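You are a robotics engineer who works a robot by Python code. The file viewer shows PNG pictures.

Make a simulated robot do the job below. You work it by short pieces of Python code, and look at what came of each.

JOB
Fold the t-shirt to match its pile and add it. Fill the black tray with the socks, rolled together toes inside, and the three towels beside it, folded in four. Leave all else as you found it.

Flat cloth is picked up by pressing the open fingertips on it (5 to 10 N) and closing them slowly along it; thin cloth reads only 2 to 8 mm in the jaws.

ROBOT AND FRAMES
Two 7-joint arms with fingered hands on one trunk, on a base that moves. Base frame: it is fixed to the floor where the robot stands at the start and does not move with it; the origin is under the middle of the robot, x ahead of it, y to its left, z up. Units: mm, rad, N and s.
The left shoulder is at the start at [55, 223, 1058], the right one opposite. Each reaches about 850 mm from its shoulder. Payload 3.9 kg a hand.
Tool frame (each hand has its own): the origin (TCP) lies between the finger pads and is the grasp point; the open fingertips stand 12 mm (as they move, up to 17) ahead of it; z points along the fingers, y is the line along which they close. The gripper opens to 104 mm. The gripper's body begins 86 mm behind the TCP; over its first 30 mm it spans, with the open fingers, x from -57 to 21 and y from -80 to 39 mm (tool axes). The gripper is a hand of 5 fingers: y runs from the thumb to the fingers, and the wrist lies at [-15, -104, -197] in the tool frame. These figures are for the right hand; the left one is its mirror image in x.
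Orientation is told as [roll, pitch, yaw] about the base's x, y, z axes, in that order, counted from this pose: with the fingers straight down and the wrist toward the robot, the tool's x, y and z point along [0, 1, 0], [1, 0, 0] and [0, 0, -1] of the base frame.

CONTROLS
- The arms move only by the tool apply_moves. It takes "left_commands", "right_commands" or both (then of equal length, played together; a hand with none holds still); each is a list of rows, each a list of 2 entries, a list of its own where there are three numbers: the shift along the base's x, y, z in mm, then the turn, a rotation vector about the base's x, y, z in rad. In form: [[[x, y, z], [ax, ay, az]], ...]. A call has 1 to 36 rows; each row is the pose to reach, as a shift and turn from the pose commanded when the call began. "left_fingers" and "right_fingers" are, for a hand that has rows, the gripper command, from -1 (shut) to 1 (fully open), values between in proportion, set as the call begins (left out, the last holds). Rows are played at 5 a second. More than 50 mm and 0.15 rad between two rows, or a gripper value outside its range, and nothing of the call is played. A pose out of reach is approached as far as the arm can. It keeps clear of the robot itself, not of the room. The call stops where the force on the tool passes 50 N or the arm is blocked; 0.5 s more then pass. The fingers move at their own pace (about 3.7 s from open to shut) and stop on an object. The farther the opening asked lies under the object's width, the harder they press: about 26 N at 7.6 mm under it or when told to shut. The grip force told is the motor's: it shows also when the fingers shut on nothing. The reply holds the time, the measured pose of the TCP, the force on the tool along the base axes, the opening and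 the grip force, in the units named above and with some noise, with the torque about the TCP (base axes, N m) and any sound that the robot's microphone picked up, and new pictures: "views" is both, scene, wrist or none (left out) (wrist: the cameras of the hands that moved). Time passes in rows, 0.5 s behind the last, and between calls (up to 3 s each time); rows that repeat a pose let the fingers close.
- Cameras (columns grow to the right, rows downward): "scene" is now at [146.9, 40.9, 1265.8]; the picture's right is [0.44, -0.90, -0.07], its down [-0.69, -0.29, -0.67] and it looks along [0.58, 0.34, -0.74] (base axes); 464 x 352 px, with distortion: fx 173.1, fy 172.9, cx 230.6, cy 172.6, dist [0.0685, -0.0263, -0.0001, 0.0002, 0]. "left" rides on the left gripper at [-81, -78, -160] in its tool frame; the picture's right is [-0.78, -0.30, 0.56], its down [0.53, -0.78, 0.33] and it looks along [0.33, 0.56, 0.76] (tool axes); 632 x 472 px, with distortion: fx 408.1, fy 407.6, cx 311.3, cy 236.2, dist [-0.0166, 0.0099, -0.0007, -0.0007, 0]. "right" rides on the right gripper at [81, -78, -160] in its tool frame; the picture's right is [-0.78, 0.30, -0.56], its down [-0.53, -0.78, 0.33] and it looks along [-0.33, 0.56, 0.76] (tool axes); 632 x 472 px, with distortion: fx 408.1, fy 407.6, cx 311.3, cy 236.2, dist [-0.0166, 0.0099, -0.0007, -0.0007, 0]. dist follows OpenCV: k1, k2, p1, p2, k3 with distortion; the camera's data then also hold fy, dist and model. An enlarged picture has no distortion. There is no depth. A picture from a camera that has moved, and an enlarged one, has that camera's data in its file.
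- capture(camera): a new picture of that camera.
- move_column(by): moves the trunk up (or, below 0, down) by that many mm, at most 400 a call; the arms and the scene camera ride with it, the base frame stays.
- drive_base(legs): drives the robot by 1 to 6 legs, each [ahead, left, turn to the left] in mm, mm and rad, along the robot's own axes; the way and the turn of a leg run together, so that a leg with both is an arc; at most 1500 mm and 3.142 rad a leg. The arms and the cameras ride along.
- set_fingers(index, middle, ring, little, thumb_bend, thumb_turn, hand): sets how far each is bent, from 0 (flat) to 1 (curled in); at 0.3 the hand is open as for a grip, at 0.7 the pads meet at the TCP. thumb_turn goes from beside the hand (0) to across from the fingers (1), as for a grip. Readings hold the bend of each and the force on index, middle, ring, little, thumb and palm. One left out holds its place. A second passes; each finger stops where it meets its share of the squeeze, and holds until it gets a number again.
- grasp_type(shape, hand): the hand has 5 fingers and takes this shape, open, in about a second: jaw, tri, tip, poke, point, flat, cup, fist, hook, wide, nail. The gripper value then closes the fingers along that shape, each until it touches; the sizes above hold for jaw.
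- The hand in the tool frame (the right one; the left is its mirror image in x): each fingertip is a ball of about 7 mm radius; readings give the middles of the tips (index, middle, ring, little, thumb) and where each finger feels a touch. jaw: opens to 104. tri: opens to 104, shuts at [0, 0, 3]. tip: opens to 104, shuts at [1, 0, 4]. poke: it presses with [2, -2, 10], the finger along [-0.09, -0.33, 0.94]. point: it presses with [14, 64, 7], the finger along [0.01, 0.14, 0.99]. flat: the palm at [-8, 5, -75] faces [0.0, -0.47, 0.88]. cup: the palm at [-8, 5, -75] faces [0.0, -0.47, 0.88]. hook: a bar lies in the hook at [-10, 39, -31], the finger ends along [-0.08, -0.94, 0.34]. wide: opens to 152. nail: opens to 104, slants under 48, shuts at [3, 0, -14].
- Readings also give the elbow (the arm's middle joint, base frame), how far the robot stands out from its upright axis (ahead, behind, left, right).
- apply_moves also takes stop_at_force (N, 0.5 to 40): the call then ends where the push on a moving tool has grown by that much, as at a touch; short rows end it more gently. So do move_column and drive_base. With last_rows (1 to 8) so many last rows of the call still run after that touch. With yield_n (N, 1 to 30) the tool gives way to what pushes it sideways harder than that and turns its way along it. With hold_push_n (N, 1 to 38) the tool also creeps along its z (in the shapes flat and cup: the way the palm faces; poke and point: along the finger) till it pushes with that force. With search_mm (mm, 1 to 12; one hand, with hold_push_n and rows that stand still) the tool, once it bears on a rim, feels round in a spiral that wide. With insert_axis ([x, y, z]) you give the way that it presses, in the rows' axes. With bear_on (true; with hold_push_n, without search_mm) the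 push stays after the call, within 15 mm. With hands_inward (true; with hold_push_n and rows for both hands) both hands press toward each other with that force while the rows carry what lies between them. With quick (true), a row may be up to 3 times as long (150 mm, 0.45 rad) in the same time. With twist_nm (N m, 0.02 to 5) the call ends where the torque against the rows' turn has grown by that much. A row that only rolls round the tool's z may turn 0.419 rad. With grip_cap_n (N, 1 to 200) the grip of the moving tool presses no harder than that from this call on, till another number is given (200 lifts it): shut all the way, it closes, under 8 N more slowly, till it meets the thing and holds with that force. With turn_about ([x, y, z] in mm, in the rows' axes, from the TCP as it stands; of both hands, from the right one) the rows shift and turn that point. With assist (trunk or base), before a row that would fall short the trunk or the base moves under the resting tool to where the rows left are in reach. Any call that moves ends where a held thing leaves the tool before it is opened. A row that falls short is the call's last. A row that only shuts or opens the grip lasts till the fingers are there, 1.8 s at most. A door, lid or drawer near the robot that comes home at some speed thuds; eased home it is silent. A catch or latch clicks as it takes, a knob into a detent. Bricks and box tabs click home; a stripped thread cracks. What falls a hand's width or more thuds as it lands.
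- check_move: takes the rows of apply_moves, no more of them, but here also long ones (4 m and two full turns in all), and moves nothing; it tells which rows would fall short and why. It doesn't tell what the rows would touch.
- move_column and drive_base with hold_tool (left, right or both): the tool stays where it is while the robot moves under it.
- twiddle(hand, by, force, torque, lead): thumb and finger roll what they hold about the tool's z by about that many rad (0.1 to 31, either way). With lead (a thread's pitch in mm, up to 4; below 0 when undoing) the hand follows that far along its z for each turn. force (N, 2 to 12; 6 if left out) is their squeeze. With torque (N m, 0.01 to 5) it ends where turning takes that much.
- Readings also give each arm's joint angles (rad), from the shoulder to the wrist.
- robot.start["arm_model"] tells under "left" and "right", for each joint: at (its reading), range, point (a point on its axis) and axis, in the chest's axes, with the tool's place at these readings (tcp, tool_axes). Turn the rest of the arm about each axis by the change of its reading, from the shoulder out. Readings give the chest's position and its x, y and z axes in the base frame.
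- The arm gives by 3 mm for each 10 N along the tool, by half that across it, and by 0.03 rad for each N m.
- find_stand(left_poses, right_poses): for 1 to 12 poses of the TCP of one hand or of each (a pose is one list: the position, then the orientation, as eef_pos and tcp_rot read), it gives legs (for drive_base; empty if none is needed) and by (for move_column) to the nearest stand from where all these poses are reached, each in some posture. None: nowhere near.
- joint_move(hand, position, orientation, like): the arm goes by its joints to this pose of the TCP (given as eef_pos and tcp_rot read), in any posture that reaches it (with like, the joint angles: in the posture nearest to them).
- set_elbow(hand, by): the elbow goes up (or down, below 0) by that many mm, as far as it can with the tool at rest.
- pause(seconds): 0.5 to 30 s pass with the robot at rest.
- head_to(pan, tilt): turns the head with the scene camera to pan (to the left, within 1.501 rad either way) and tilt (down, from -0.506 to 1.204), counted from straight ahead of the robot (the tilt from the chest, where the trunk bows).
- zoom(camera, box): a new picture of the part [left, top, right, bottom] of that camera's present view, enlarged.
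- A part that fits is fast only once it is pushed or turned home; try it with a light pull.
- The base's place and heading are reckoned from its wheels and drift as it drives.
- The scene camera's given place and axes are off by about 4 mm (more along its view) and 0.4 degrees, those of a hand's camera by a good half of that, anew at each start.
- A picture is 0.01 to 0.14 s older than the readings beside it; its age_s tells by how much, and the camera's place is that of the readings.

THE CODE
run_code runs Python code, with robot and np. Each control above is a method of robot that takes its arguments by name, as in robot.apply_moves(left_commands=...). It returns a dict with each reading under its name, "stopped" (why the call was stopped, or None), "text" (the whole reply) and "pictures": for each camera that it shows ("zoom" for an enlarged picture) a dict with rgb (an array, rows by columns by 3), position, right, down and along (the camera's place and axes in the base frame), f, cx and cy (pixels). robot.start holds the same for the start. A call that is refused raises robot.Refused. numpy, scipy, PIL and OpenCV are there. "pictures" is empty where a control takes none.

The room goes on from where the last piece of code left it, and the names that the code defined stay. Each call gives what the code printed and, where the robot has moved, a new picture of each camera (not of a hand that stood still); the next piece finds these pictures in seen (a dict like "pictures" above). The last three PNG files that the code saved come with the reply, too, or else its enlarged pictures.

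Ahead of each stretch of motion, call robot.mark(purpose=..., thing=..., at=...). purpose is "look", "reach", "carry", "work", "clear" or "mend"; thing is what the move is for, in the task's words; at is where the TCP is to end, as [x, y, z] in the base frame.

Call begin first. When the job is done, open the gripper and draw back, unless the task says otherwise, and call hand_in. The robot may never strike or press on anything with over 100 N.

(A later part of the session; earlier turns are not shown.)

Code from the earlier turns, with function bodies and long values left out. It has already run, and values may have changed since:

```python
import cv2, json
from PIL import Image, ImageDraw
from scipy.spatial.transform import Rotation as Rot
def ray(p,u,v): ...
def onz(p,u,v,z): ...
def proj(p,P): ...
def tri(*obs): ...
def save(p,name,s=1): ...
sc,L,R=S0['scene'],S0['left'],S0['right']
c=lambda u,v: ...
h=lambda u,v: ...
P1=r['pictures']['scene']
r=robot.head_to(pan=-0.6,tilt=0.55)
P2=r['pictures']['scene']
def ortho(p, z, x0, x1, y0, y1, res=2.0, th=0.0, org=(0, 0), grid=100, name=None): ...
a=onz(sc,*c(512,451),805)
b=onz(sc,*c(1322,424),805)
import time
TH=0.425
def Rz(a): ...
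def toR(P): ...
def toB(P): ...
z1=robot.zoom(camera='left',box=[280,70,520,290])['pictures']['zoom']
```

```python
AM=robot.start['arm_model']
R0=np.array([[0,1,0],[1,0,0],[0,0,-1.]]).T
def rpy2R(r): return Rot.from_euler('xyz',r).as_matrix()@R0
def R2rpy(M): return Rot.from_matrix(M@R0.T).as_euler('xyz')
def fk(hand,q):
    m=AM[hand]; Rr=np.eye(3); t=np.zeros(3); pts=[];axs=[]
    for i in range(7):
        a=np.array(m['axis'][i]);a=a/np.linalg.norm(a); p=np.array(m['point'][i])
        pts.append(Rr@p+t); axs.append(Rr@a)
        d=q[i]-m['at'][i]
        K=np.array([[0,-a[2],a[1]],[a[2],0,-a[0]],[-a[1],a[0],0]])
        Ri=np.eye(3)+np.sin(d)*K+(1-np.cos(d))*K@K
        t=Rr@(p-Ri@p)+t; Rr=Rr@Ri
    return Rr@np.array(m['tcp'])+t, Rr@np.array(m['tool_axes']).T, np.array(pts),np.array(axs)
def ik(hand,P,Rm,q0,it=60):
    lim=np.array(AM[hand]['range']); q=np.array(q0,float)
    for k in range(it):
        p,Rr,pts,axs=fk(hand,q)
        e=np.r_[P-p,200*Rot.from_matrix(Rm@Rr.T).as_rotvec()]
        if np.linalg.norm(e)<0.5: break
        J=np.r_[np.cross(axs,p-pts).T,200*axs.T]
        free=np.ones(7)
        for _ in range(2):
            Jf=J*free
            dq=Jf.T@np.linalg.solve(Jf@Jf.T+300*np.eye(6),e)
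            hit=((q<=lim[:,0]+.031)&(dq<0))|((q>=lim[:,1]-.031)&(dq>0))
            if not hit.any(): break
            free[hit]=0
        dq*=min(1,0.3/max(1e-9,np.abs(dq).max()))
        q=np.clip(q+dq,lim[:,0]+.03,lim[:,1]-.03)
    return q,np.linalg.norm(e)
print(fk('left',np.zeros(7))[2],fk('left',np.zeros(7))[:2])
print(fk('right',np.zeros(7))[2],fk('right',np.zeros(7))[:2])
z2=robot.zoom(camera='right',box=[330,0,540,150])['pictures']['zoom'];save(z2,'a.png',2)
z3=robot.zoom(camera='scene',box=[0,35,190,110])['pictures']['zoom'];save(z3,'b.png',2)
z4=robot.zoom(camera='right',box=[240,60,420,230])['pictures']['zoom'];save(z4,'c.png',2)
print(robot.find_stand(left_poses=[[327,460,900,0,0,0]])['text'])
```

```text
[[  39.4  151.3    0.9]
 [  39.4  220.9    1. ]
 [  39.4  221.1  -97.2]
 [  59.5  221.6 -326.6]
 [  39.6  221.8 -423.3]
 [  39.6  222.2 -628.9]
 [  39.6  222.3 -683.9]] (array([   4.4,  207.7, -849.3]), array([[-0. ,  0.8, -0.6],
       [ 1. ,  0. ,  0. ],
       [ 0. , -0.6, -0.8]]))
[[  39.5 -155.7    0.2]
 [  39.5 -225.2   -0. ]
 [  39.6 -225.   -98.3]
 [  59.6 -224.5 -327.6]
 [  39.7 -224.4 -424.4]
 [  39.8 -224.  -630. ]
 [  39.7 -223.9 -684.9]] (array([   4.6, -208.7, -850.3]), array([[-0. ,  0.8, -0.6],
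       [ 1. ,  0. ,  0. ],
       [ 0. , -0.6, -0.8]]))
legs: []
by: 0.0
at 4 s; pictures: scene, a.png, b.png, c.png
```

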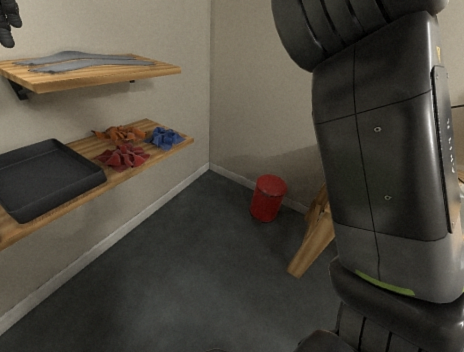

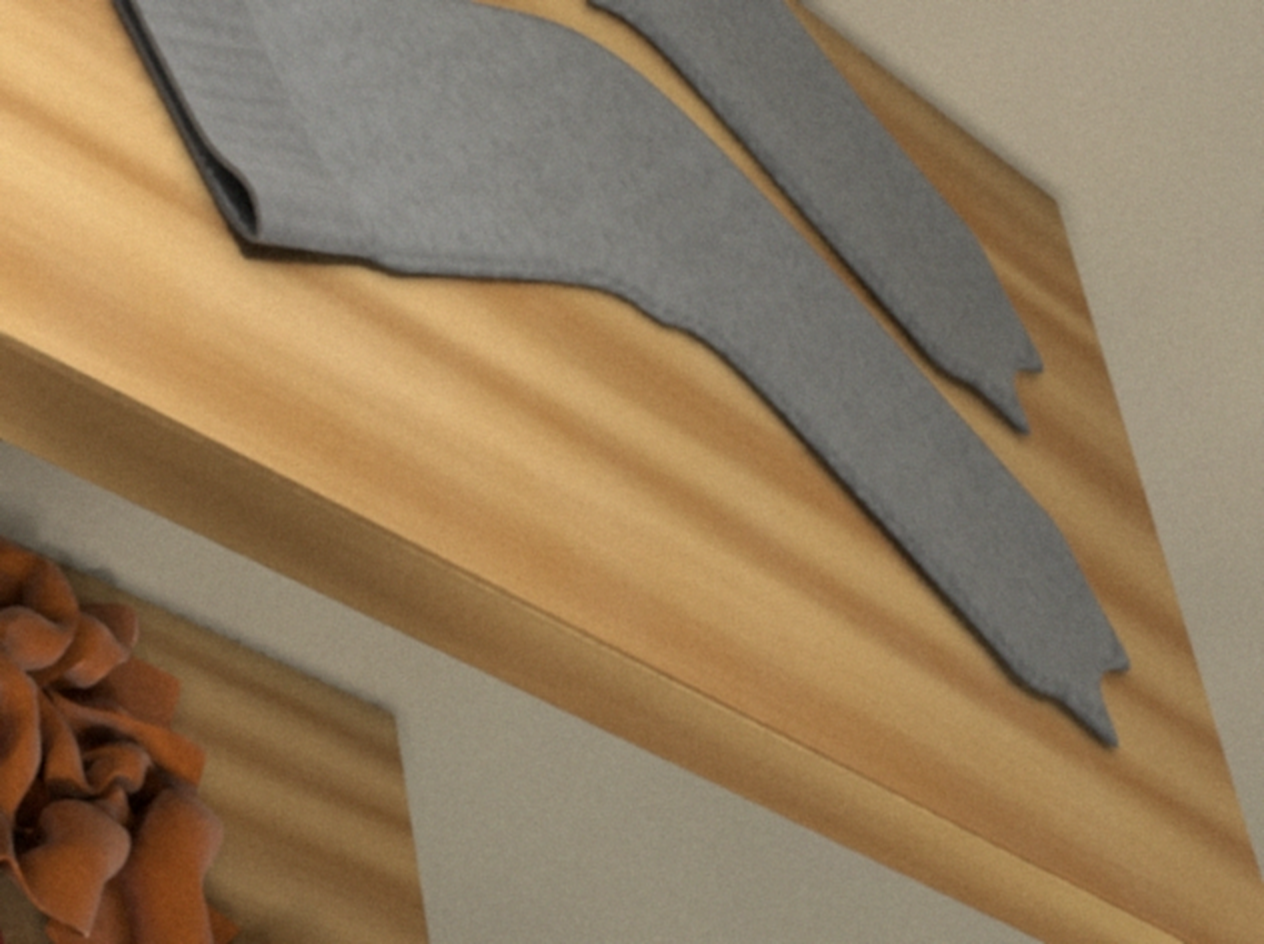

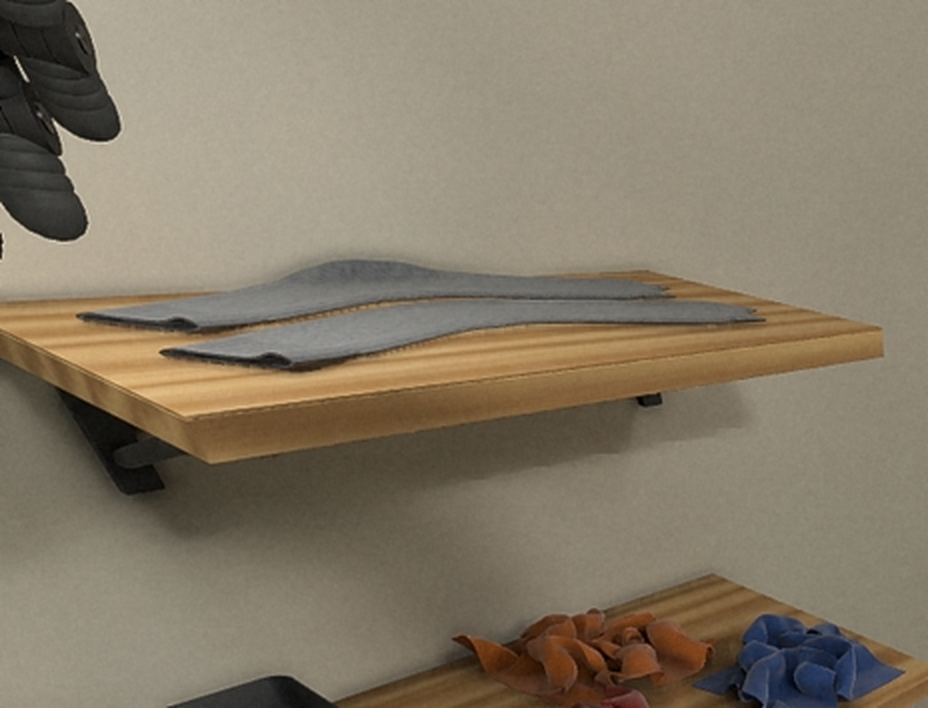

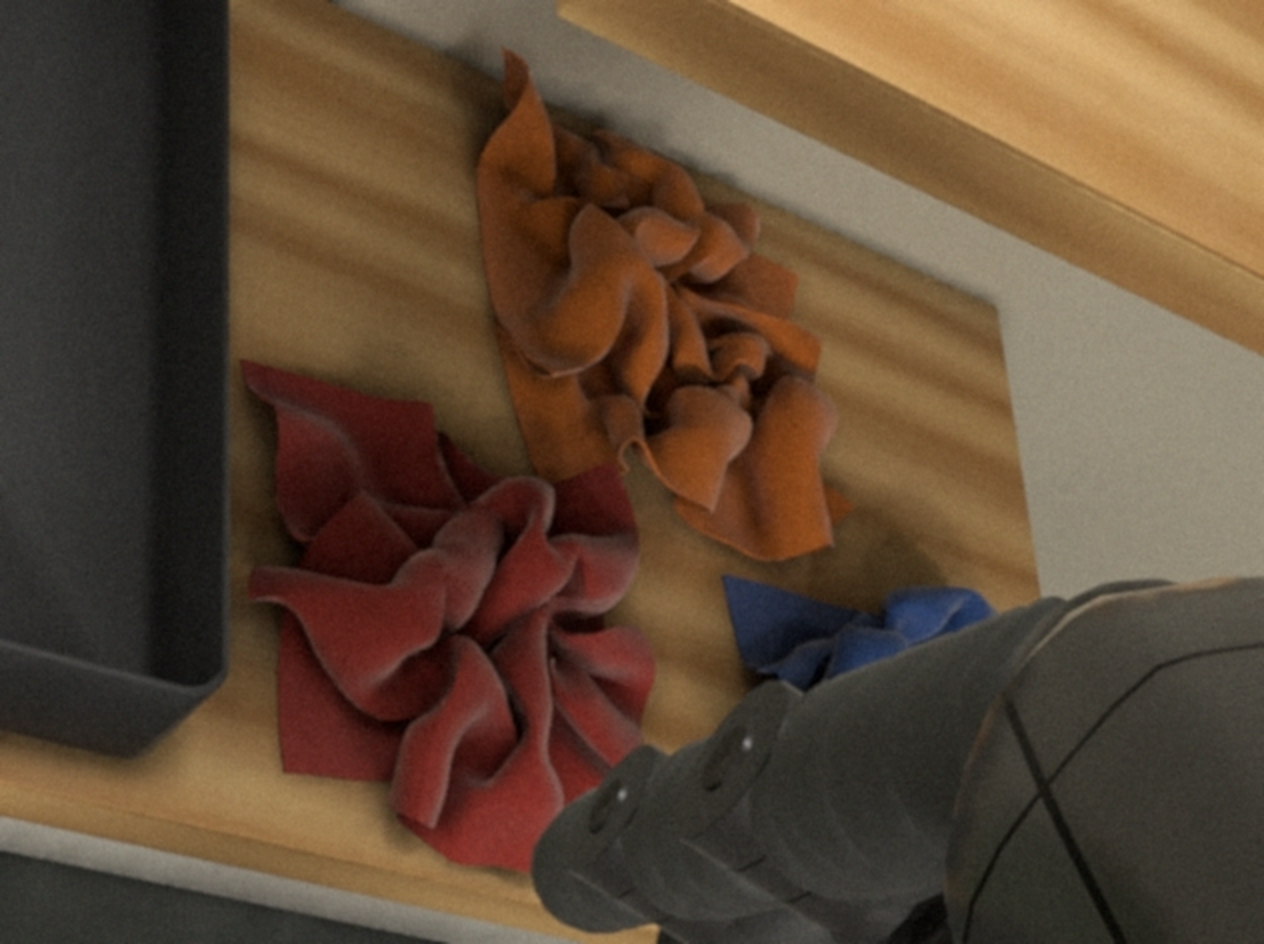

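```python
robot.mark(purpose='look',thing='own base and floor',at=[434,49,1248])
r=robot.head_to(pan=0.0,tilt=1.2)
P3=r['pictures']['scene']; save(P3,'a.png',2.5); print({k:v for k,v in P3.items() if k!='rgb'})
ortho(P3,250,-500,800,-700,700,res=2,th=0,name='b.png');
```

```text
{'position': array([ 120.6,    2.5, 1232.9]), 'right': array([-0., -1.,  0.]), 'down': array([-1. ,  0. , -0.2]), 'along': array([ 0.2, -0. , -1. ]), 'f': 173.1, 'cx': 230.6, 'cy': 172.6, 'fy': 172.9, 'dist': array([ 0.1, -0. , -0. ,  0. ,  0. ]), 'model': 'radial', 'age_s': 0.072}
at 6 s; pictures: scene, a.png, b.png
```

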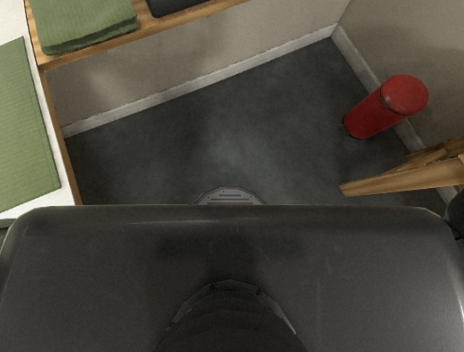

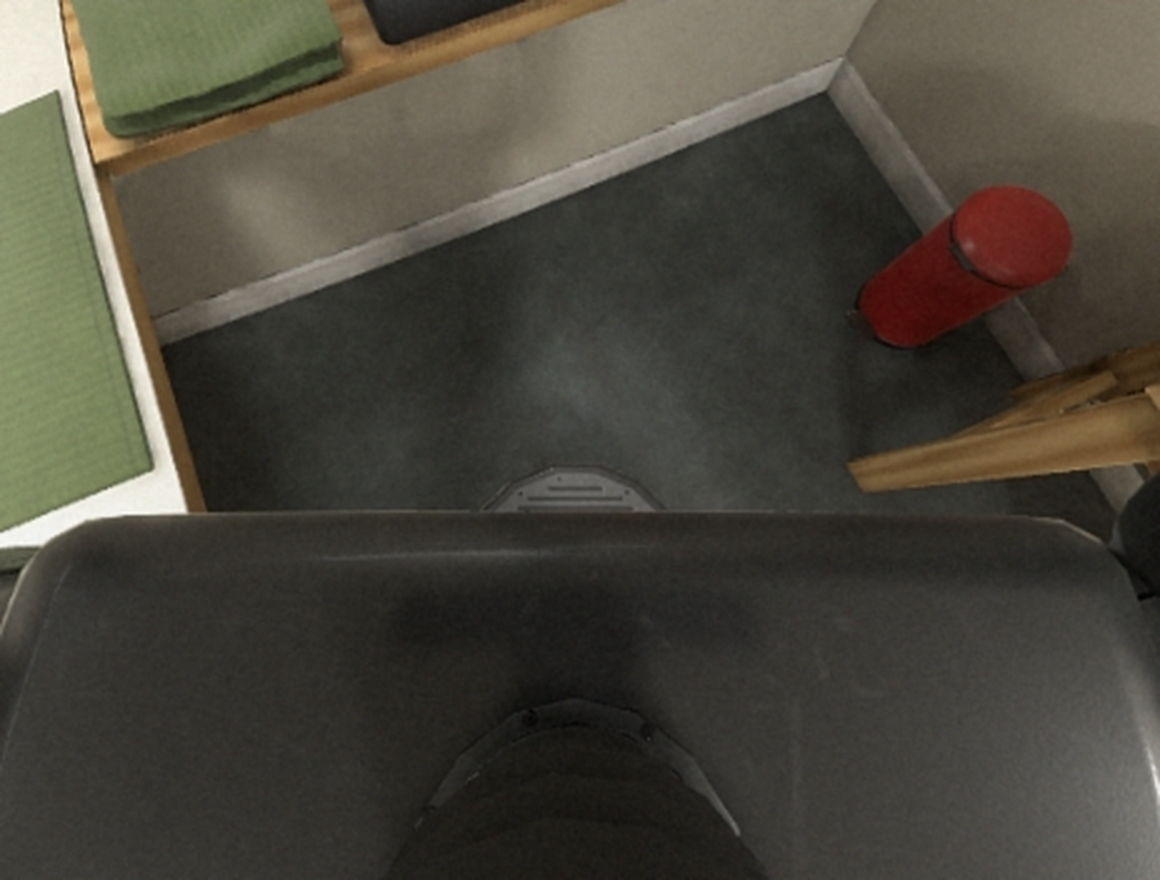

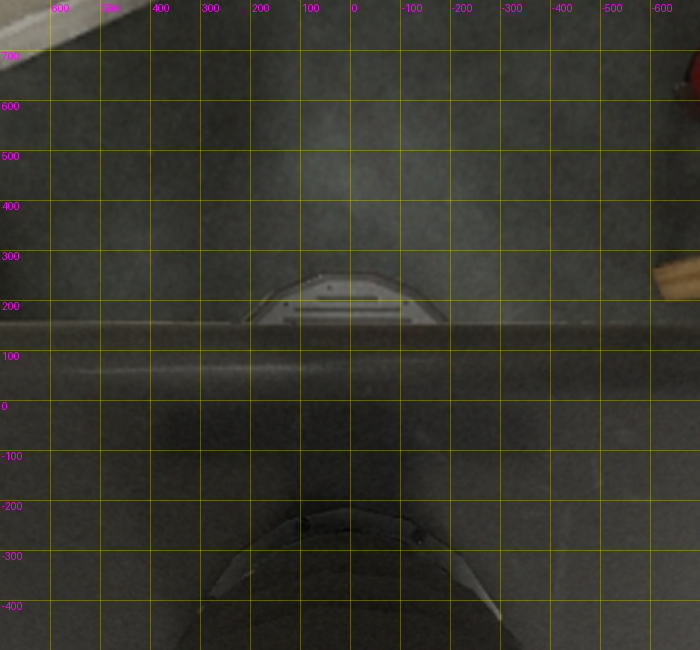

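```python
ST=dict(r)
def cur(hand): return np.array(ST[hand+'_eef_pos'],float), rpy2R(ST[hand+'_tcp_rot'])
def rows_of(hand,poses):
    p0,M0=cur(hand)
    return [[(np.array(p)-p0).tolist(),Rot.from_matrix(M@M0.T).as_rotvec().tolist()] for p,M in poses]
poses=[([400,-100,900],rpy2R([0,0,0.8])),([400,0,800],rpy2R([0,0,1.57]))]+[([x,0,800],rpy2R([0,0,1.57])) for x in range(350,0,-25)]
t=time.time();q=robot.check_move(right_commands=rows_of('right',poses));print(time.time()-t);print(q['text']);print(q.keys())
```

```text
0.32306838035583496
right hand would fall short: row 2, 3, 8, 9, 10, 11, 12, 13, 14, 15, 16 (row 2: joint 7 at its end (1 is at the shoulder); short by 48.0 mm and 0.262 rad; no clear posture reaches the last pose from here; it does with the base 100.0 mm ahead and 0.0 to the left and the trunk moved by -150.0; with assist the robot looks for a place from which the rows are in reach)
right fingertips at the last pose, as now bent (base frame): [[18.0, 57.0, 798.0], [35.0, 58.0, 797.0], [53.0, 58.0, 801.0], [68.0, 56.0, 820.0], [24.0, -60.0, 799.0]]
dict_keys(['stopped', 'text', 'right hand would fall short', 'right fingertips at the last pose, as now bent (base frame)', 'pictures'])
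at 6 s; pictures: scene
```

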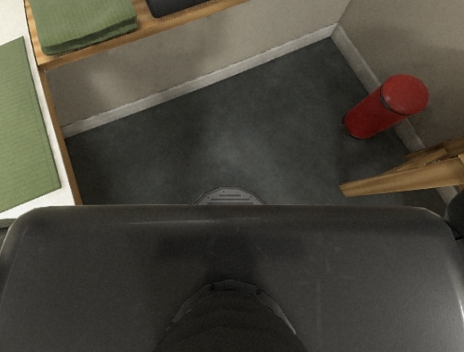

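```python
def fs(hand,p,M):
    q=robot.find_stand(**{hand+'_poses':[list(map(float,p))+list(map(float,R2rpy(M)))]})
    return q
def Mzy(z,y):
    z=np.array(z,float);z/=np.linalg.norm(z);y=np.array(y,float);y-=z*(y@z);y/=np.linalg.norm(y)
    return np.stack([np.cross(y,z),y,z],1)
# right hand horizontal, fingers pointing left/back, thumb up or toward outside
def ok(hand,p,M):
    q=fs(hand,p,M); return q.get('legs')==[] and q.get('by')==0
t=time.time()
for z in [800]:
  for nm,M in [('left-back',Mzy([-.7,.7,0],[-.7,-.7,0])),('left-back2',Mzy([-.7,.7,0],[0,0,-1])),('down-back',Mzy([-.8,0.3,-.5],[0,1,0]))]:
    print(nm,z,[(x,ok('right',[x,0,z],M)) for x in range(200,40,-20)])
print(time.time()-t)
```

```text
left-back 800 [(200, True), (180, True), (160, True), (140, True), (120, True), (100, True), (80, False), (60, False)]
code10:10: UserWarning: Gimbal lock detected. Setting third angle to zero since it is not possible to uniquely determine all angles.
  q=fs(hand,p,M); return q.get('legs')==[] and q.get('by')==0
left-back2 800 [(200, True), (180, True), (160, True), (140, True), (120, True), (100, True), (80, False), (60, False)]
down-back 800 [(200, True), (180, True), (160, True), (140, True), (120, True), (100, True), (80, True), (60, True)]
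2.4976985454559326
at 6 s; pictures: scene
```

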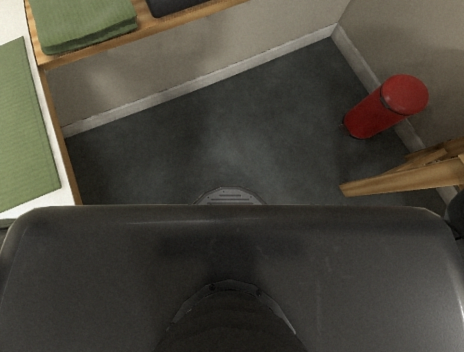

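```python
import warnings; warnings.filterwarnings('ignore')
def hand_pts(hand,p,M):
    T=np.array([[6,59,3],[-11,59,4],[-28,60,0],[-43,57,-19],[0,-60,2]],float)
    if hand=='left': T[:,0]*=-1
    return p+T@M.T
def bis(f,a,b,n=6):
    if not f(a): return None
    if f(b): return ('<',b)
    for i in range(n):
        m=(a+b)/2
        if f(m): a=m
        else: b=m
    return round(a)
for z in [700,760,800,850,900,950,1000]:
    out=[]
    for M in [Mzy([-.8,0.3,-.5],[0,1,0]),Mzy([-.7,.7,0],[0,0,-1]),Mzy([-.7,.5,-.5],[-.3,0.2,-.7])]:
        out.append(bis(lambda x:ok('right',[x,0,z],M),200,-200))
    print('front',z,out)
for x in [20,-40,-100,-160,-220]:
    out=[]
    for M in [Mzy([0,1,-.6],[1,0,0]),Mzy([0,1,-.3],[0,0,-1]),Mzy([-.3,1,-.6],[0,0,-1])]:
        out.append(bis(lambda y:ok('right',[x,y,800],M),-230,0))
    print('side',x,out)
```

```text
front 700 [-6, 44, 62]
front 760 [56, 44, 119]
front 800 [56, 88, 138]
front 850 [94, 125, 150]
front 900 [125, 144, 150]
front 950 [138, 150, 150]
front 1000 [144, 144, 156]
side 20 [-133, None, None]
side -40 [-137, None, None]
side -100 [-137, -187, None]
side -160 [-115, -104, -212]
side -220 [('<', 0), ('<', 0), ('<', 0)]
at 6 s; pictures: scene
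```

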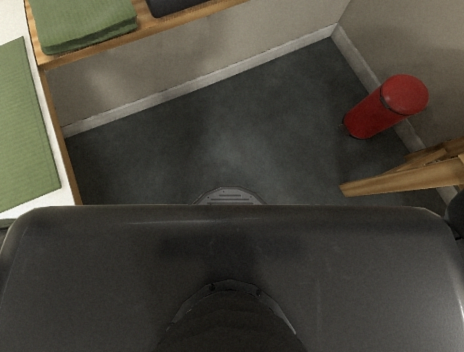

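```python
np.set_printoptions(precision=2, suppress=True)
Z0={h_:fk(h_,np.zeros(7)) for h_ in ['left','right']}
for h_ in Z0: print(h_,Z0[h_][3].round(2).tolist())
def rot(a,t):
    a=np.array(a,float);a/=np.linalg.norm(a);K=np.array([[0,-a[2],a[1]],[a[2],0,-a[0]],[-a[1],a[0],0]])
    return np.eye(3)+np.sin(t)*K+(1-np.cos(t))*K@K
def euler3(M,axes):
    # M = rot(a0,q0)rot(a1,q1)rot(a2,q2); axes near principal
    idx=[int(np.argmax(np.abs(a))) for a in axes]; sg=np.array([np.sign(a[i]) for a,i in zip(axes,idx)])
    e=Rot.from_matrix(M).as_euler(''.join('XYZ'[i] for i in idx))
    if idx[0]==idx[2]: e2=np.array([e[0]+np.pi,-e[1],e[2]+np.pi])
    else: e2=np.array([e[0]+np.pi,np.pi-e[1],e[2]+np.pi])
    w=lambda x:(x+np.pi)%(2*np.pi)-np.pi
    return [w(e*sg),w(e2*sg)]
def ik_all(hand,P,M,n=24,psis=None):
    tcp0,M0,pts,axs=Z0[hand]; S=pts[1];E0=pts[3];W0=pts[5]
    W=P+M@(M0.T@(W0-tcp0)); d=np.linalg.norm(W-S)
    u0=E0-S;f0=W0-E0;a,b=np.linalg.norm(u0),np.linalg.norm(f0)
    cs=(d*d-a*a-b*b)/(2*a*b)
    if abs(cs)>=1: return []
    ang0=np.arctan2(np.cross(u0,f0)@axs[3],u0@f0)
    q4=np.arccos(cs)-ang0
    lim=np.array(AM[hand]['range'])
    if not lim[3,0]<q4<lim[3,1]: return []
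    R4=rot(axs[3],q4); v0=(u0+R4@f0)/d; v=(W-S)/d
    e0=u0-v0*(u0@v0);e0/=np.linalg.norm(e0)
    dn=np.array([0,0,-1.]);dn=dn-v*(dn@v);dn/=np.linalg.norm(dn)
    sgn=1 if hand=='left' else -1
    out=[]
    for psi in (psis if psis is not None else np.linspace(-0.6,3.3,n)):
        e=rot(v,sgn*psi)@dn
        Rs=np.stack([v,e,np.cross(v,e)],1)@np.stack([v0,e0,np.cross(v0,e0)],1).T
        Rw=(Rs@R4).T@M@M0.T
        for qa in euler3(Rs,axs[:3]):
            for qb in euler3(Rw,axs[4:]):
                q=np.r_[qa,q4,qb]; mg=np.minimum(q-lim[:,0],lim[:,1]-q)
                if mg.min()>0: out.append((psi,q,np.delete(mg,3).min(),S+Rs@u0,W))
    return out
def chest(st=None):
    st=st or ST
    return np.array(st['chest position'],float),np.array(st['chest axes'],float).T
CP0=np.array([17.6,0.5,1063.2]);CR0=rot([0,1,0],0.1587)
def room2chest(stand,P,M,CP=CP0,CR=CR0):
    Rr=Rz(stand[2]); p=Rr.T@(np.array(P,float)-np.array([stand[0],stand[1],0]))
    return CR.T@(p-CP),CR.T@Rr.T@M
def Mroom(yaw,pitch=0,roll=0):
    # pitch>0: fingers point along tool y (forward); roll>0: fingers point to tool +x (left)
    return Rz(yaw)@rot([0,1,0],-pitch)@rot([1,0,0],roll)@R0
D=np.pi/180
def show(hand,stand,P,M):
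    s=ik_all(hand,*room2chest(stand,P,M),n=14)
    print(hand,stand[:2],P,'n',len(s))
    for psi,q,mg,E,W in s: 
        if mg>0.1: print('   psi %.1f'%psi,q.round(2),'mg %.2f'%mg,(CR0@E+CP0).round(),(CR0@W+CP0).round())
show('left',(50,115,45*D),[235,790,818],Mroom(28*D))
show('right',(50,115,45*D),[345,325,818],Mroom(20*D))
show('left',(250,115,45*D),[647,790,830],Mroom(0*D))
show('right',(250,115,45*D),[537,325,830],Mroom(0*D))
print(toR(onz(P1,*c(205,445),1130)),toR(onz(P1,*c(245,380),1130)),toR(onz(P1,*c(540,855),0)),toR(onz(P1,*c(290,980),600)))
```

```text
left [[0.0, -1.0, -0.0], [1.0, 0.0, 0.0], [-0.0, -0.0, 1.0], [0.0, -1.0, -0.0], [-0.0, -0.0, 1.0], [0.0, -1.0, -0.0], [-0.0, -0.0, 1.0]]
right [[0.0, -1.0, -0.0], [-1.0, -0.0, -0.0], [0.0, 0.0, -1.0], [0.0, -1.0, -0.0], [0.0, 0.0, -1.0], [0.0, -1.0, -0.0], [0.0, 0.0, -1.0]]
left (50, 115) [235, 790, 818] n 17
   psi -0.6 [ 1.05 -0.07  0.66  1.5  -0.08 -1.78 -0.87] mg 0.23 [322. 210. 865.] [ 513.  391. 1015.]
   psi -0.3 [ 0.95  0.09  0.44  1.5   0.18 -1.77 -0.66] mg 0.24 [301. 261. 842.] [ 513.  391. 1015.]
   psi 0.0 [ 0.89  0.28  0.22  1.5   0.43 -1.7  -0.45] mg 0.30 [280. 316. 837.] [ 513.  391. 1015.]
   psi 0.0 [ 0.89  0.28  0.22  1.5  -2.72  1.7   2.69] mg 0.15 [280. 316. 837.] [ 513.  391. 1015.]
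   psi 0.3 [ 0.86  0.47  0.    1.5   0.65 -1.59 -0.27] mg 0.41 [260. 371. 849.] [ 513.  391. 1015.]
   psi 0.3 [ 0.86  0.47  0.    1.5  -2.49  1.59  2.87] mg 0.13 [260. 371. 849.] [ 513.  391. 1015.]
   psi 0.6 [ 0.89  0.67 -0.24  1.5   0.86 -1.45 -0.12] mg 0.56 [244. 421. 877.] [ 513.  391. 1015.]
   psi 0.9 [ 0.99  0.85 -0.53  1.5   1.04 -1.28  0.01] mg 0.73 [233. 461. 920.] [ 513.  391. 1015.]
   psi 1.2 [ 1.21  1.   -0.94  1.5   1.22 -1.08  0.11] mg 0.92 [229. 488. 973.] [ 513.  391. 1015.]
   psi 1.5 [ 1.57  1.07 -1.47  1.5   1.4  -0.88  0.17] mg 1.09 [ 230.  499. 1032.] [ 513.  391. 1015.]
   psi 1.8 [ 1.96  1.03 -2.04  1.5   1.59 -0.67  0.19] mg 0.53 [ 238.  493. 1091.] [ 513.  391. 1015.]
   psi 2.1 [-0.92  2.24  0.65  1.5   1.86 -0.46  0.13] mg 0.23 [ 251.  471. 1145.] [ 513.  391. 1015.]
   psi 2.4 [-0.78  2.41  0.33  1.5   2.36 -0.27 -0.17] mg 0.16 [ 268.  435. 1189.] [ 513.  391. 1015.]
right (50, 115) [345, 325, 818] n 10
   psi 2.1 [ 2.03  0.22 -1.98  2.34  1.19 -1.67  2.57] mg 0.34 [ 368. -279. 1145.] [ 256.  -29. 1015.]
   psi 2.1 [ 2.03  0.22 -1.98  2.34 -1.96  1.67 -0.57] mg 0.34 [ 368. -279. 1145.] [ 256.  -29. 1015.]
   psi 2.4 [ 2.27  0.1  -2.15  2.34  1.28 -1.4   2.66] mg 0.34 [ 344. -240. 1215.] [ 256.  -29. 1015.]
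   psi 2.4 [ 2.27  0.1  -2.15  2.34 -1.87  1.4  -0.48] mg 0.41 [ 344. -240. 1215.] [ 256.  -29. 1015.]
   psi 2.7 [ 2.48 -0.07 -2.3   2.34  1.35 -1.12  2.74] mg 0.26 [ 305. -188. 1269.] [ 256.  -29. 1015.]
   psi 2.7 [ 2.48 -0.07 -2.3   2.34 -1.8   1.12 -0.4 ] mg 0.27 [ 305. -188. 1269.] [ 256.  -29. 1015.]
   psi 3.0 [ 2.67 -0.25 -2.41  2.34  1.4  -0.84  2.81] mg 0.15 [ 254. -130. 1301.] [ 256.  -29. 1015.]
   psi 3.0 [ 2.67 -0.25 -2.41  2.34 -1.74  0.84 -0.34] mg 0.15 [ 254. -130. 1301.] [ 256.  -29. 1015.]
left (250, 115) [647, 790, 830] n 0
right (250, 115) [537, 325, 830] n 8
   psi 2.1 [ 2.03  0.13 -1.91  2.22  1.44 -1.77  2.83] mg 0.17 [ 371. -249. 1148.] [ 267.    9. 1027.]
   psi 2.1 [ 2.03  0.13 -1.91  2.22 -1.7   1.77 -0.31] mg 0.24 [ 371. -249. 1148.] [ 267.    9. 1027.]
   psi 2.4 [ 2.27  0.02 -2.08  2.22  1.56 -1.5   2.85] mg 0.15 [ 343. -215. 1217.] [ 267.    9. 1027.]
   psi 2.4 [ 2.27  0.02 -2.08  2.22 -1.59  1.5  -0.29] mg 0.42 [ 343. -215. 1217.] [ 267.    9. 1027.]
   psi 2.7 [ 2.49 -0.12 -2.22  2.22  1.67 -1.22  2.84] mg 0.16 [ 300. -170. 1270.] [ 267.    9. 1027.]
   psi 2.7 [ 2.49 -0.12 -2.22  2.22 -1.47  1.22 -0.3 ] mg 0.28 [ 300. -170. 1270.] [ 267.    9. 1027.]
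   psi 3.0 [ 2.69 -0.29 -2.34  2.22  1.81 -0.94  2.79] mg 0.11 [ 247. -118. 1302.] [ 267.    9. 1027.]
   psi 3.0 [ 2.69 -0.29 -2.34  2.22 -1.33  0.94 -0.35] mg 0.11 [ 247. -118. 1302.] [ 267.    9. 1027.]
[-127.27  793.56 1130.  ] [-149.57 1170.91 1130.  ] [-87.6  895.57   0.  ] [-278.71  535.28  600.  ]
at 6 s; pictures: none, as the robot has not moved
```

```python
def seg_pts(a,b,n): return a+(b-a)*np.linspace(0,1,n)[:,None]
def arm_sph(hand,P,M,E,W):
    S=Z0[hand][2][1]; sx=1 if hand=='right' else -1
    pts=[seg_pts(S,E,6),seg_pts(E,W,6),seg_pts(W,P+M@np.array([-15*sx,0,-70]),4),(P+M@np.array([81*sx,-78,-160]))[None],(P+M@np.array([-10*sx,0,-20]))[None]]
    r=np.r_[[62]*6,[50]*6,[45]*4,30,40]
    return np.vstack(pts),r
def body_clear(X,r):
    d=np.maximum(np.maximum(np.array([-130,-155,-180])-X,X-np.array([125,155,70])),0)
    c1=np.linalg.norm(d,axis=1)-r
    c2=np.linalg.norm(X-np.array([20,0,210]),axis=1)-r-105
    d=np.maximum(np.maximum(np.array([-140,-115,-500])-X,X-np.array([75,115,-180])),0)
    c3=np.linalg.norm(d,axis=1)-r
    return np.minimum(np.minimum(c1,c2),c3)[3:].min()
def env_clear(X,r,stand,CP=CP0,CR=CR0):
    Xr=(X@CR.T+CP)@Rz(stand[2]).T+np.array([stand[0],stand[1],0])
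    c=min((1085-Xr[:,0]-r).min(),(1040-Xr[:,1]-r).min())
    over=((Xr[:,1]>287-r)|(Xr[:,0]>695-r))[:12]
    if over.any(): c=min(c,(Xr[:12,2]-r[:12]-835)[over].min())
    return c
def cands(hand,stand,P,M,n=14,CP=CP0,CR=CR0):
    p,m=room2chest(stand,P,M,CP,CR);out=[]
    for psi,q,mg,E,W in ik_all(hand,p,m,n=n):
        X,r=arm_sph(hand,p,m,E,W)
        sc_=min(mg*200,body_clear(X,r)+15,env_clear(X,r,stand,CP,CR),(q[3]-0.2)*150)
        out.append((sc_,psi,q,X,r))
    return sorted(out,key=lambda t:-t[0])
def pair(stand,PL,ML,PR,MR,**k):
    a=cands('left',stand,PL,ML,**k);b=cands('right',stand,PR,MR,**k)
    best=(-999,None,None)
    for x in a[:8]:
        for y in b[:8]:
            s=min(x[0],y[0])
            if s<=best[0]: continue
            dd=(np.linalg.norm(x[3][:,None]-y[3][None],axis=2)-x[4][:,None]-y[4][None]).min()
            s=min(s,dd)
            if s>best[0]: best=(s,x,y)
    return best
def stand_ok(st,m=22):
    C=np.array([[55,-110,0],[55,110,0],[35,125,0],[35,-125,0],[-180,125,0],[-180,-125,0]])@Rz(st[2]).T+np.array([st[0],st[1],0])
    return C[:,0].max()<695-m and C[:,1].max()<287-m
def search(PL,yl,PR,yr,xs,ys,hs,rl=0,rr=0):
    res=[]
    for h_ in hs:
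        for x in xs:
            for y in ys:
                st=(x,y,h_*D)
                if not stand_ok(st): continue
                b=pair(st,PL,Mroom(yl*D,0,rl*D),PR,Mroom(yr*D,0,rr*D),n=8)
                if b[0]>-50: res.append((round(b[0]),x,y,h_,round(b[1][1],1),round(b[2][1],1)))
    return sorted(res,reverse=True)[:5]
t=time.time()
xs=range(380,581,50);ys=range(10,200,45)
print('I  ',search([915,790,818],10,[812,335,818],150,xs,ys,[30,45,60,75]))
print('II ',search([812,335,818],-20,[915,790,818],30,xs,ys,[45,60,75,90]))
print(time.time()-t)
```

```text
I   [(66, 480, 100, 30, np.float64(-0.6), np.float64(2.2)), (47, 530, 55, 30, np.float64(-0.6), np.float64(2.2)), (35, 530, 100, 30, np.float64(1.6), np.float64(2.2)), (1, 530, 145, 45, np.float64(1.1), np.float64(1.1))]
II  [(36, 530, 145, 75, np.float64(1.6), np.float64(2.2)), (20, 530, 100, 90, np.float64(1.6), np.float64(1.6)), (11, 530, 145, 90, np.float64(1.6), np.float64(1.6)), (11, 480, 145, 75, np.float64(1.6), np.float64(2.2)), (3, 530, 55, 90, np.float64(1.6), np.float64(1.6))]
0.6463406085968018
at 6 s; pictures: none, as the robot has not moved
```

```python
def pathscore(st,keys,**k):
    return [round(pair(st,*kk,n=10,**k)[0]) for kk in keys]
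def psearch(keys,xs,ys,hs,top=6,**k):
    res=[]
    for h_ in hs:
        for x in xs:
            for y in ys:
                st=(x,y,h_*D)
                if not stand_ok(st): continue
                s=pathscore(st,keys,**k); res.append((min(s),x,y,h_,s))
    return sorted(res,reverse=True)[:top]
Md=lambda y,p=0,r=0:Mroom(y*D,p*D,r*D)
# right flap: left hand hem, right hand sleeve
for r0 in [0,-12]:
  keys=[([812,340,818],Md(0),[910,785,818],Md(140,0,r0)),
      ([713,340,905],Md(0,10),[713,785,1000],Md(150,-10,-25)),
      ([616,340,830],Md(0,20),[516,785,835],Md(160,-15,-30))]
  print(r0);[print(x) for x in psearch(keys,range(460,581,20),range(40,200,20),[70,80,90,100])]
# left flap
for r0 in [0,12]:
  keys=[([244,785,818],Md(40,0,r0),[342,340,818],Md(180)),
      ([441,785,1000],Md(30,-10,25),[441,340,905],Md(180,10)),
      ([638,785,835],Md(20,-15,30),[538,340,830],Md(180,20))]
  print(r0);[print(x) for x in psearch(keys,range(400,581,20),range(40,200,20),[70,80,90,100,110])]
```

```text
0
(2, 540, 100, 90, [15, 2, 17])
(2, 520, 100, 90, [3, 2, 17])
(-15, 540, 120, 90, [11, -15, -3])
(-15, 520, 120, 90, [-1, -15, -3])
(-999, 540, 180, 90, [-4, -15, -999])
(-999, 540, 180, 80, [8, -15, -999])
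-12
(25, 540, 60, 90, [25, 41, 56])
(22, 540, 80, 90, [31, 22, 37])
(19, 520, 80, 90, [19, 22, 37])
(8, 520, 60, 90, [8, 41, 56])
(2, 540, 100, 90, [27, 2, 17])
(2, 520, 100, 90, [15, 2, 17])
0
(41, 460, 40, 70, [46, 77, 41])
(39, 540, 40, 80, [39, 59, 43])
(39, 480, 40, 70, [39, 70, 66])
(36, 500, 60, 80, [36, 46, 37])
(34, 440, 60, 70, [34, 65, 54])
(32, 520, 60, 80, [32, 43, 49])
12
(43, 540, 40, 80, [44, 59, 43])
(41, 460, 40, 70, [46, 77, 41])
(39, 480, 40, 70, [39, 70, 66])
(36, 500, 60, 80, [36, 46, 37])
(34, 440, 60, 70, [34, 65, 54])
(32, 520, 60, 80, [32, 43, 49])
at 6 s; pictures: none, as the robot has not moved
```

```python
def upd(r):
    global ST
    for k,v in r.items():
        if k not in('pictures','text'): ST[k]=v
    return r
def stand():
    x,y,h_=ST['robot x, y, heading']; p=toR([x,y,0]); return (p[0],p[1],h_-TH)
def twist_to(tgt,frm=None):
    s=frm or stand(); d=Rz(-s[2])@np.array([tgt[0]-s[0],tgt[1]-s[1],0]); th=(tgt[2]-s[2]+np.pi)%(2*np.pi)-np.pi
    k=1 if abs(th)<1e-6 else (th/2)/np.sin(th/2)
    v=Rz(-th/2)@d*k
    return [float(v[0]),float(v[1]),float(th)]
def brief(r=None):
    if r is not None and r.get('stopped'): print('STOPPED',r['stopped'])
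    if r is not None:
        ex=[l for l in r['text'].split('\n') if not l.startswith(('left_','right_','trunk travel','robot x','stands out','chest','head pan','clock'))]
        if ex: print(ex)
    for h_ in ['left','right']:
        p,M=cur(h_); e=Rot.from_matrix(Rz(-TH)@M@R0.T).as_euler('ZYX')/D
        print(h_[0].upper(),toR(p).round(1),'ypr',(e*[1,-1,1]).round(0),'F',toR(ST[h_+'_ft_force']).round(1),'open',ST[h_+'_opening'],'grip',ST[h_+'_grasp_force'],'ff',ST[h_+'_finger forces'],'q',np.round(ST[h_+'_joint angles'],2),'elb',toR(ST[h_+'_elbow']).round())
    s=stand(); print('stand',round(s[0]),round(s[1]),round(s[2]/D,1),'chest z',ST['chest position'][2],'t',ST['clock'])
print(pathscore((535,70,90*D),keys))
leg=twist_to((532,70,90*D));print(leg)
robot.mark(purpose='reach',thing='t-shirt',at=toB([340,340,1000]).tolist())
r=upd(robot.drive_base(legs=[leg])); brief(r)
r=upd(robot.head_to(pan=-0.05,tilt=0.62))
P4=r['pictures']['scene']
ortho(P4,805,100,1130,230,1080,res=1,th=TH,name='a.png',grid=50);
```

```text
[43, 31, -999]
[574.9703124430765, -275.42998578256464, 1.994796326794896]
['cut short: leg 1']
L [  77.1  396.8 1315.2] ypr [89. -0. -0.] F [-0.2  0.1  0.2] open 103.6 grip 0.1 ff [0.0, 0.0, 0.0, 0.1, 0.0, 0.1] q [ 0.34  2.28  0.57  1.18  2.16 -1.78  0.03] elb [  69.  102. 1278.]
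R [ 489.2  499.6 1248.5] ypr [89. -0. -0.] F [-0.1 -0.  -0.4] open 103.6 grip 0.0 ff [0.1, 0.0, 0.0, 0.1, 0.1, 0.0] q [ 2.65  0.09 -1.51  1.22 -1.34  1.74 -1.98] elb [ 770.  316. 1319.]
stand 535 70 89.7 chest z 1063.2 t 10.6
at 12 s; pictures: scene, right, left, a.png
```

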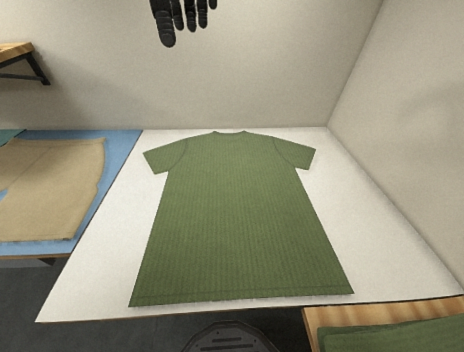

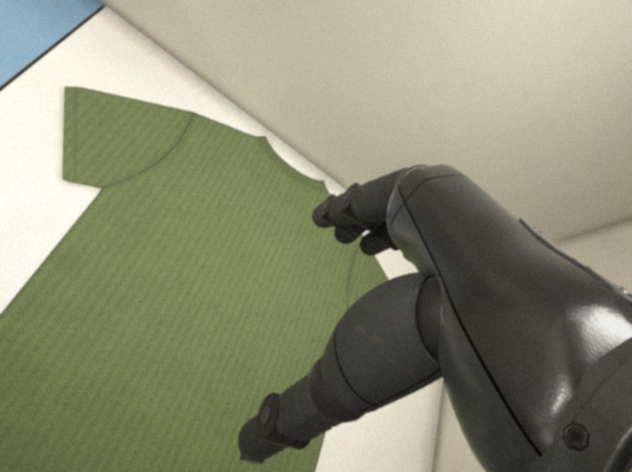

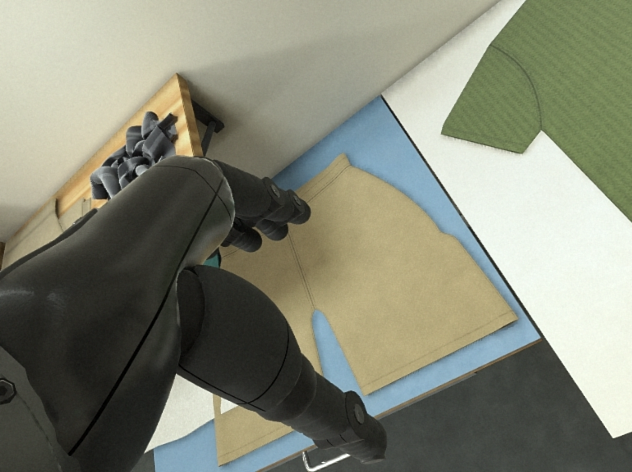

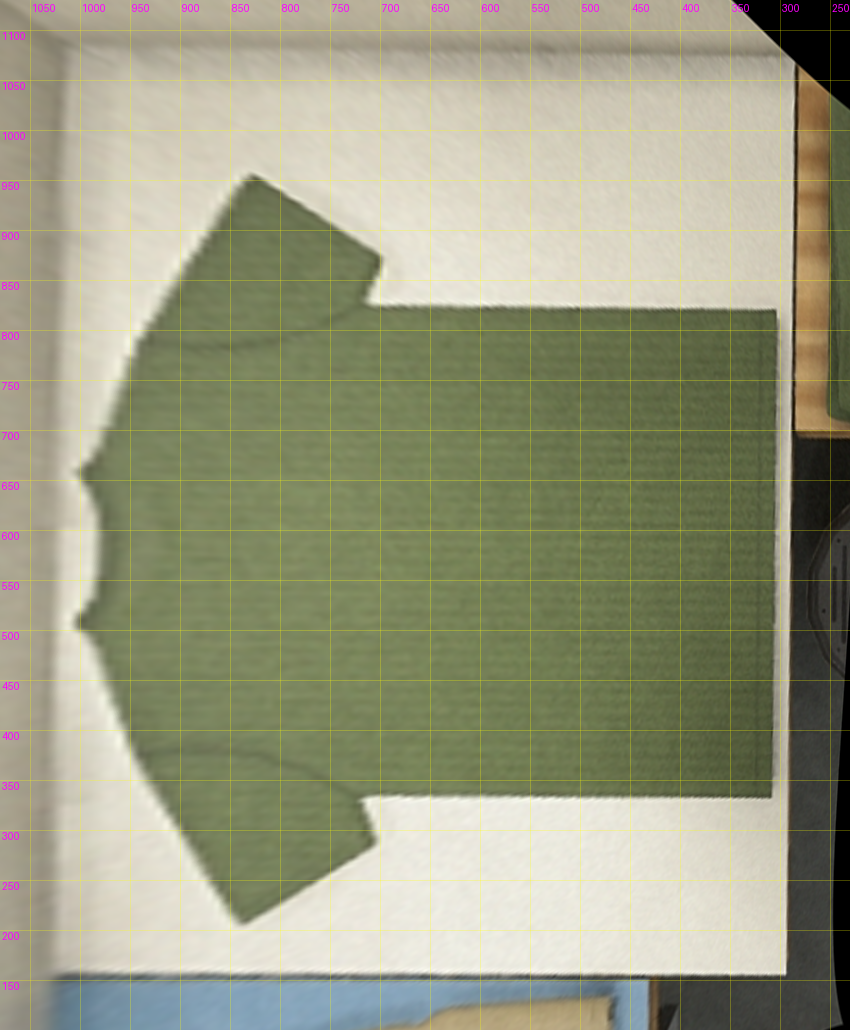

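```python
SR=seen['right'];SL=seen['left']
z1=robot.zoom(camera='right',box=[230,100,370,210])['pictures']['zoom'];save(z1,'a.png',1.3)
z2=robot.zoom(camera='scene',box=[130,100,330,250])['pictures']['zoom']
z3=robot.zoom(camera='scene',box=[280,250,380,325])['pictures']['zoom'];save(z3,'c.png',1.5)
def orthoT(p,z,x0,x1,y0,y1,res=1.0,name=None,grid=50):
    # view as the robot facing the table sees it: right=+X', up=+Y'
    xs=np.arange(x0,x1,res); ys=np.arange(y1,y0,-res)
    X,Y=np.meshgrid(xs,ys)
    P=toB(np.stack([X,Y,np.full_like(X,z)],-1).reshape(-1,3))
    uv=np.nan_to_num(proj(p,P),nan=-10).reshape(X.shape+(2,)).astype(np.float32)
    im=cv2.remap(p['rgb'],uv[...,0],uv[...,1],cv2.INTER_CUBIC)
    I=Image.fromarray(im)
    if grid:
        d=ImageDraw.Draw(I,'RGBA')
        for x in np.arange(np.ceil(x0/grid)*grid,x1,grid):
            u=(x-x0)/res; d.line([u,0,u,I.height],fill=(255,255,0,60)); d.text((u+2,2),'%d'%x,fill=(255,0,255,255))
        for y in np.arange(np.ceil(y0/grid)*grid,y1,grid):
            v=(y1-y)/res; d.line([0,v,I.width,v],fill=(255,255,0,60)); d.text((2,v),'%d'%y,fill=(255,0,255,255))
    if name: I.save(name)
    return np.array(I)
orthoT(SR,805,150,850,550,1060,res=0.8,name='b.png');
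for nm,a,b in [('tip',(442,133),(65,87)),('low',(522.5,152.5),(63,179)),('pit',(541,131),(102,186)),('seam',(491,44),(193,111))]:
    X,e=tri((SL,*a),(SR,*b));print(nm,toR(X),e)
```

```text
tip [205.21 840.11 796.39] [1.5, 1.5]
low [287.69 704.95 798.08] [1.5, 1.5]
pit [332.59 728.4  789.6 ] [1.1, 1.1]
seam [373.73 944.77 803.46] [0.5, 0.5]
at 12 s; pictures: a.png, c.png, b.png
```

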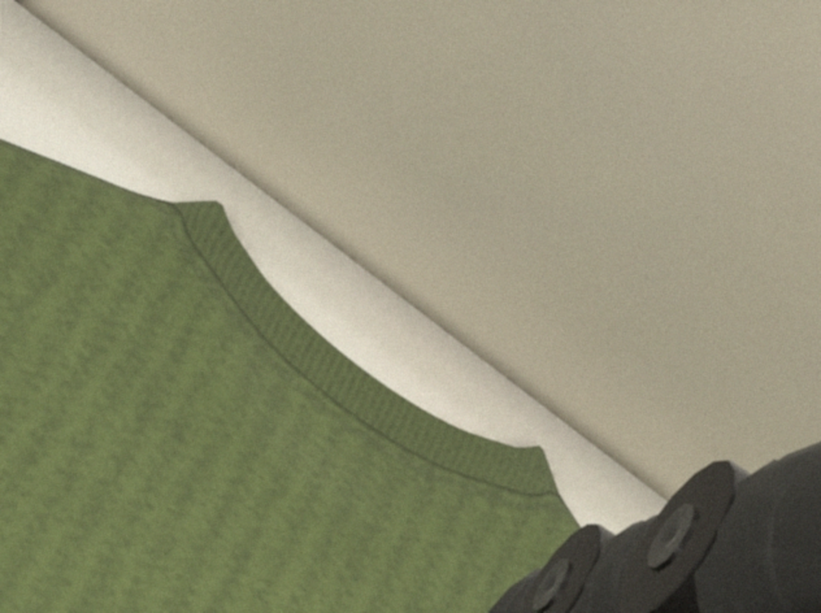

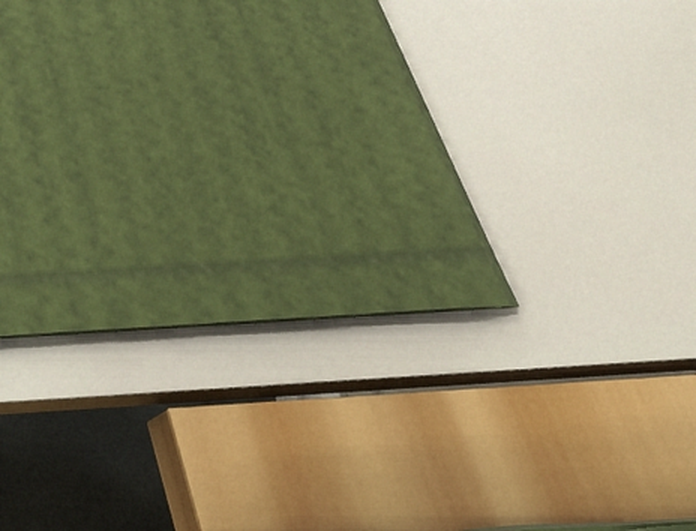

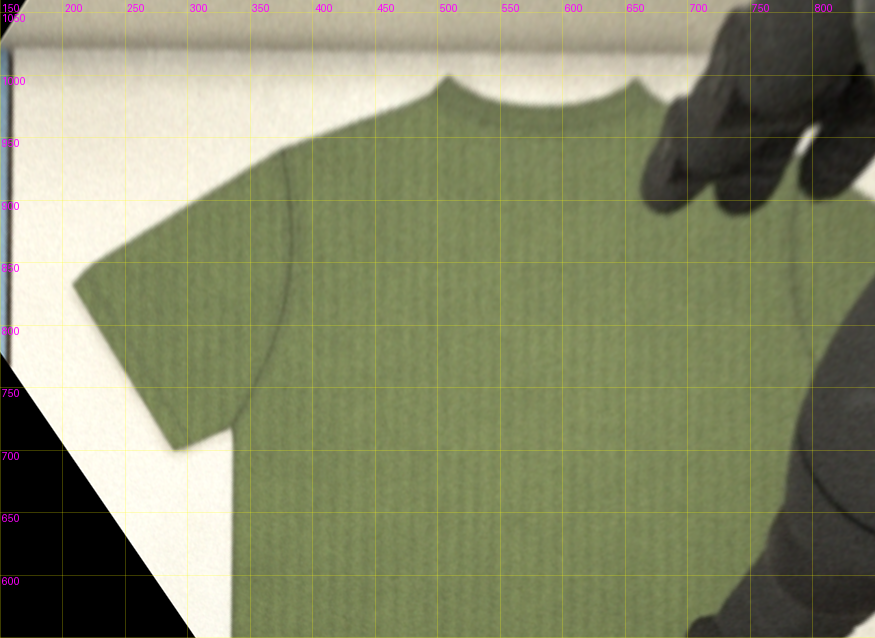

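```python
def bestq(st,kk,n=16):
    b=pair(st,*kk,n=n)
    if b[1] is None: return None
    return round(b[0]),round(b[1][1],1),b[1][2].round(2).tolist(),round(b[2][1],1),b[2][2].round(2).tolist()
for yh in [335,350]:
  keys=[([794,yh,818],Md(0),[896,783,818],Md(145,0,-15)),
      ([712,yh,875],Md(0,15),[716,792,945],Md(160,-10,-22)),
      ([655,yh,825],Md(0,28),[552,792,830],Md(175,-25,-30))]
  keysL=[([266,783,818],Md(35,0,15),[359,yh,818],Md(180)),
      ([446,792,945],Md(20,-10,22),[442,yh,875],Md(180,15)),
      ([610,792,830],Md(5,-25,30),[499,yh,825],Md(180,28))]
  for st in [(535,70,90*D),(535,85,90*D),(535,100,90*D),(520,80,82*D)]:
    print(yh,st[:2],pathscore(st,keys),pathscore(st,keysL))
for kk in keys: print(bestq(stand(),kk))
```

```text
335 (535, 70) [39, 33, 45] [38, 33, -999]
335 (535, 85) [31, 18, 31] [23, 18, -999]
335 (535, 100) [20, 3, 16] [8, 3, -999]
335 (520, 80) [24, 32, 15] [15, 27, 51]
350 (535, 70) [42, 48, 60] [53, 48, -999]
350 (535, 85) [39, 33, 45] [38, 33, -999]
350 (535, 100) [31, 18, 31] [23, 18, 31]
350 (520, 80) [27, 46, 15] [29, 41, 64]
(43, np.float64(1.5), [1.5, -0.19, -1.53, 1.7, 1.15, -1.07, 0.35], np.float64(1.2), [1.52, 0.65, -1.18, 0.71, 1.7, -1.06, -1.14])
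(49, np.float64(1.5), [1.52, 0.2, -1.47, 2.12, 1.08, -0.88, 0.44], np.float64(1.0), [1.65, 0.31, -0.92, 0.81, 1.21, -1.39, -1.0])
(61, np.float64(1.7), [1.6, 0.49, -1.87, 2.27, 0.48, -0.35, 0.86], np.float64(1.2), [1.58, -0.06, -1.2, 0.61, 1.1, -1.17, -1.13])
at 12 s; pictures: none, as the robot has not moved
```

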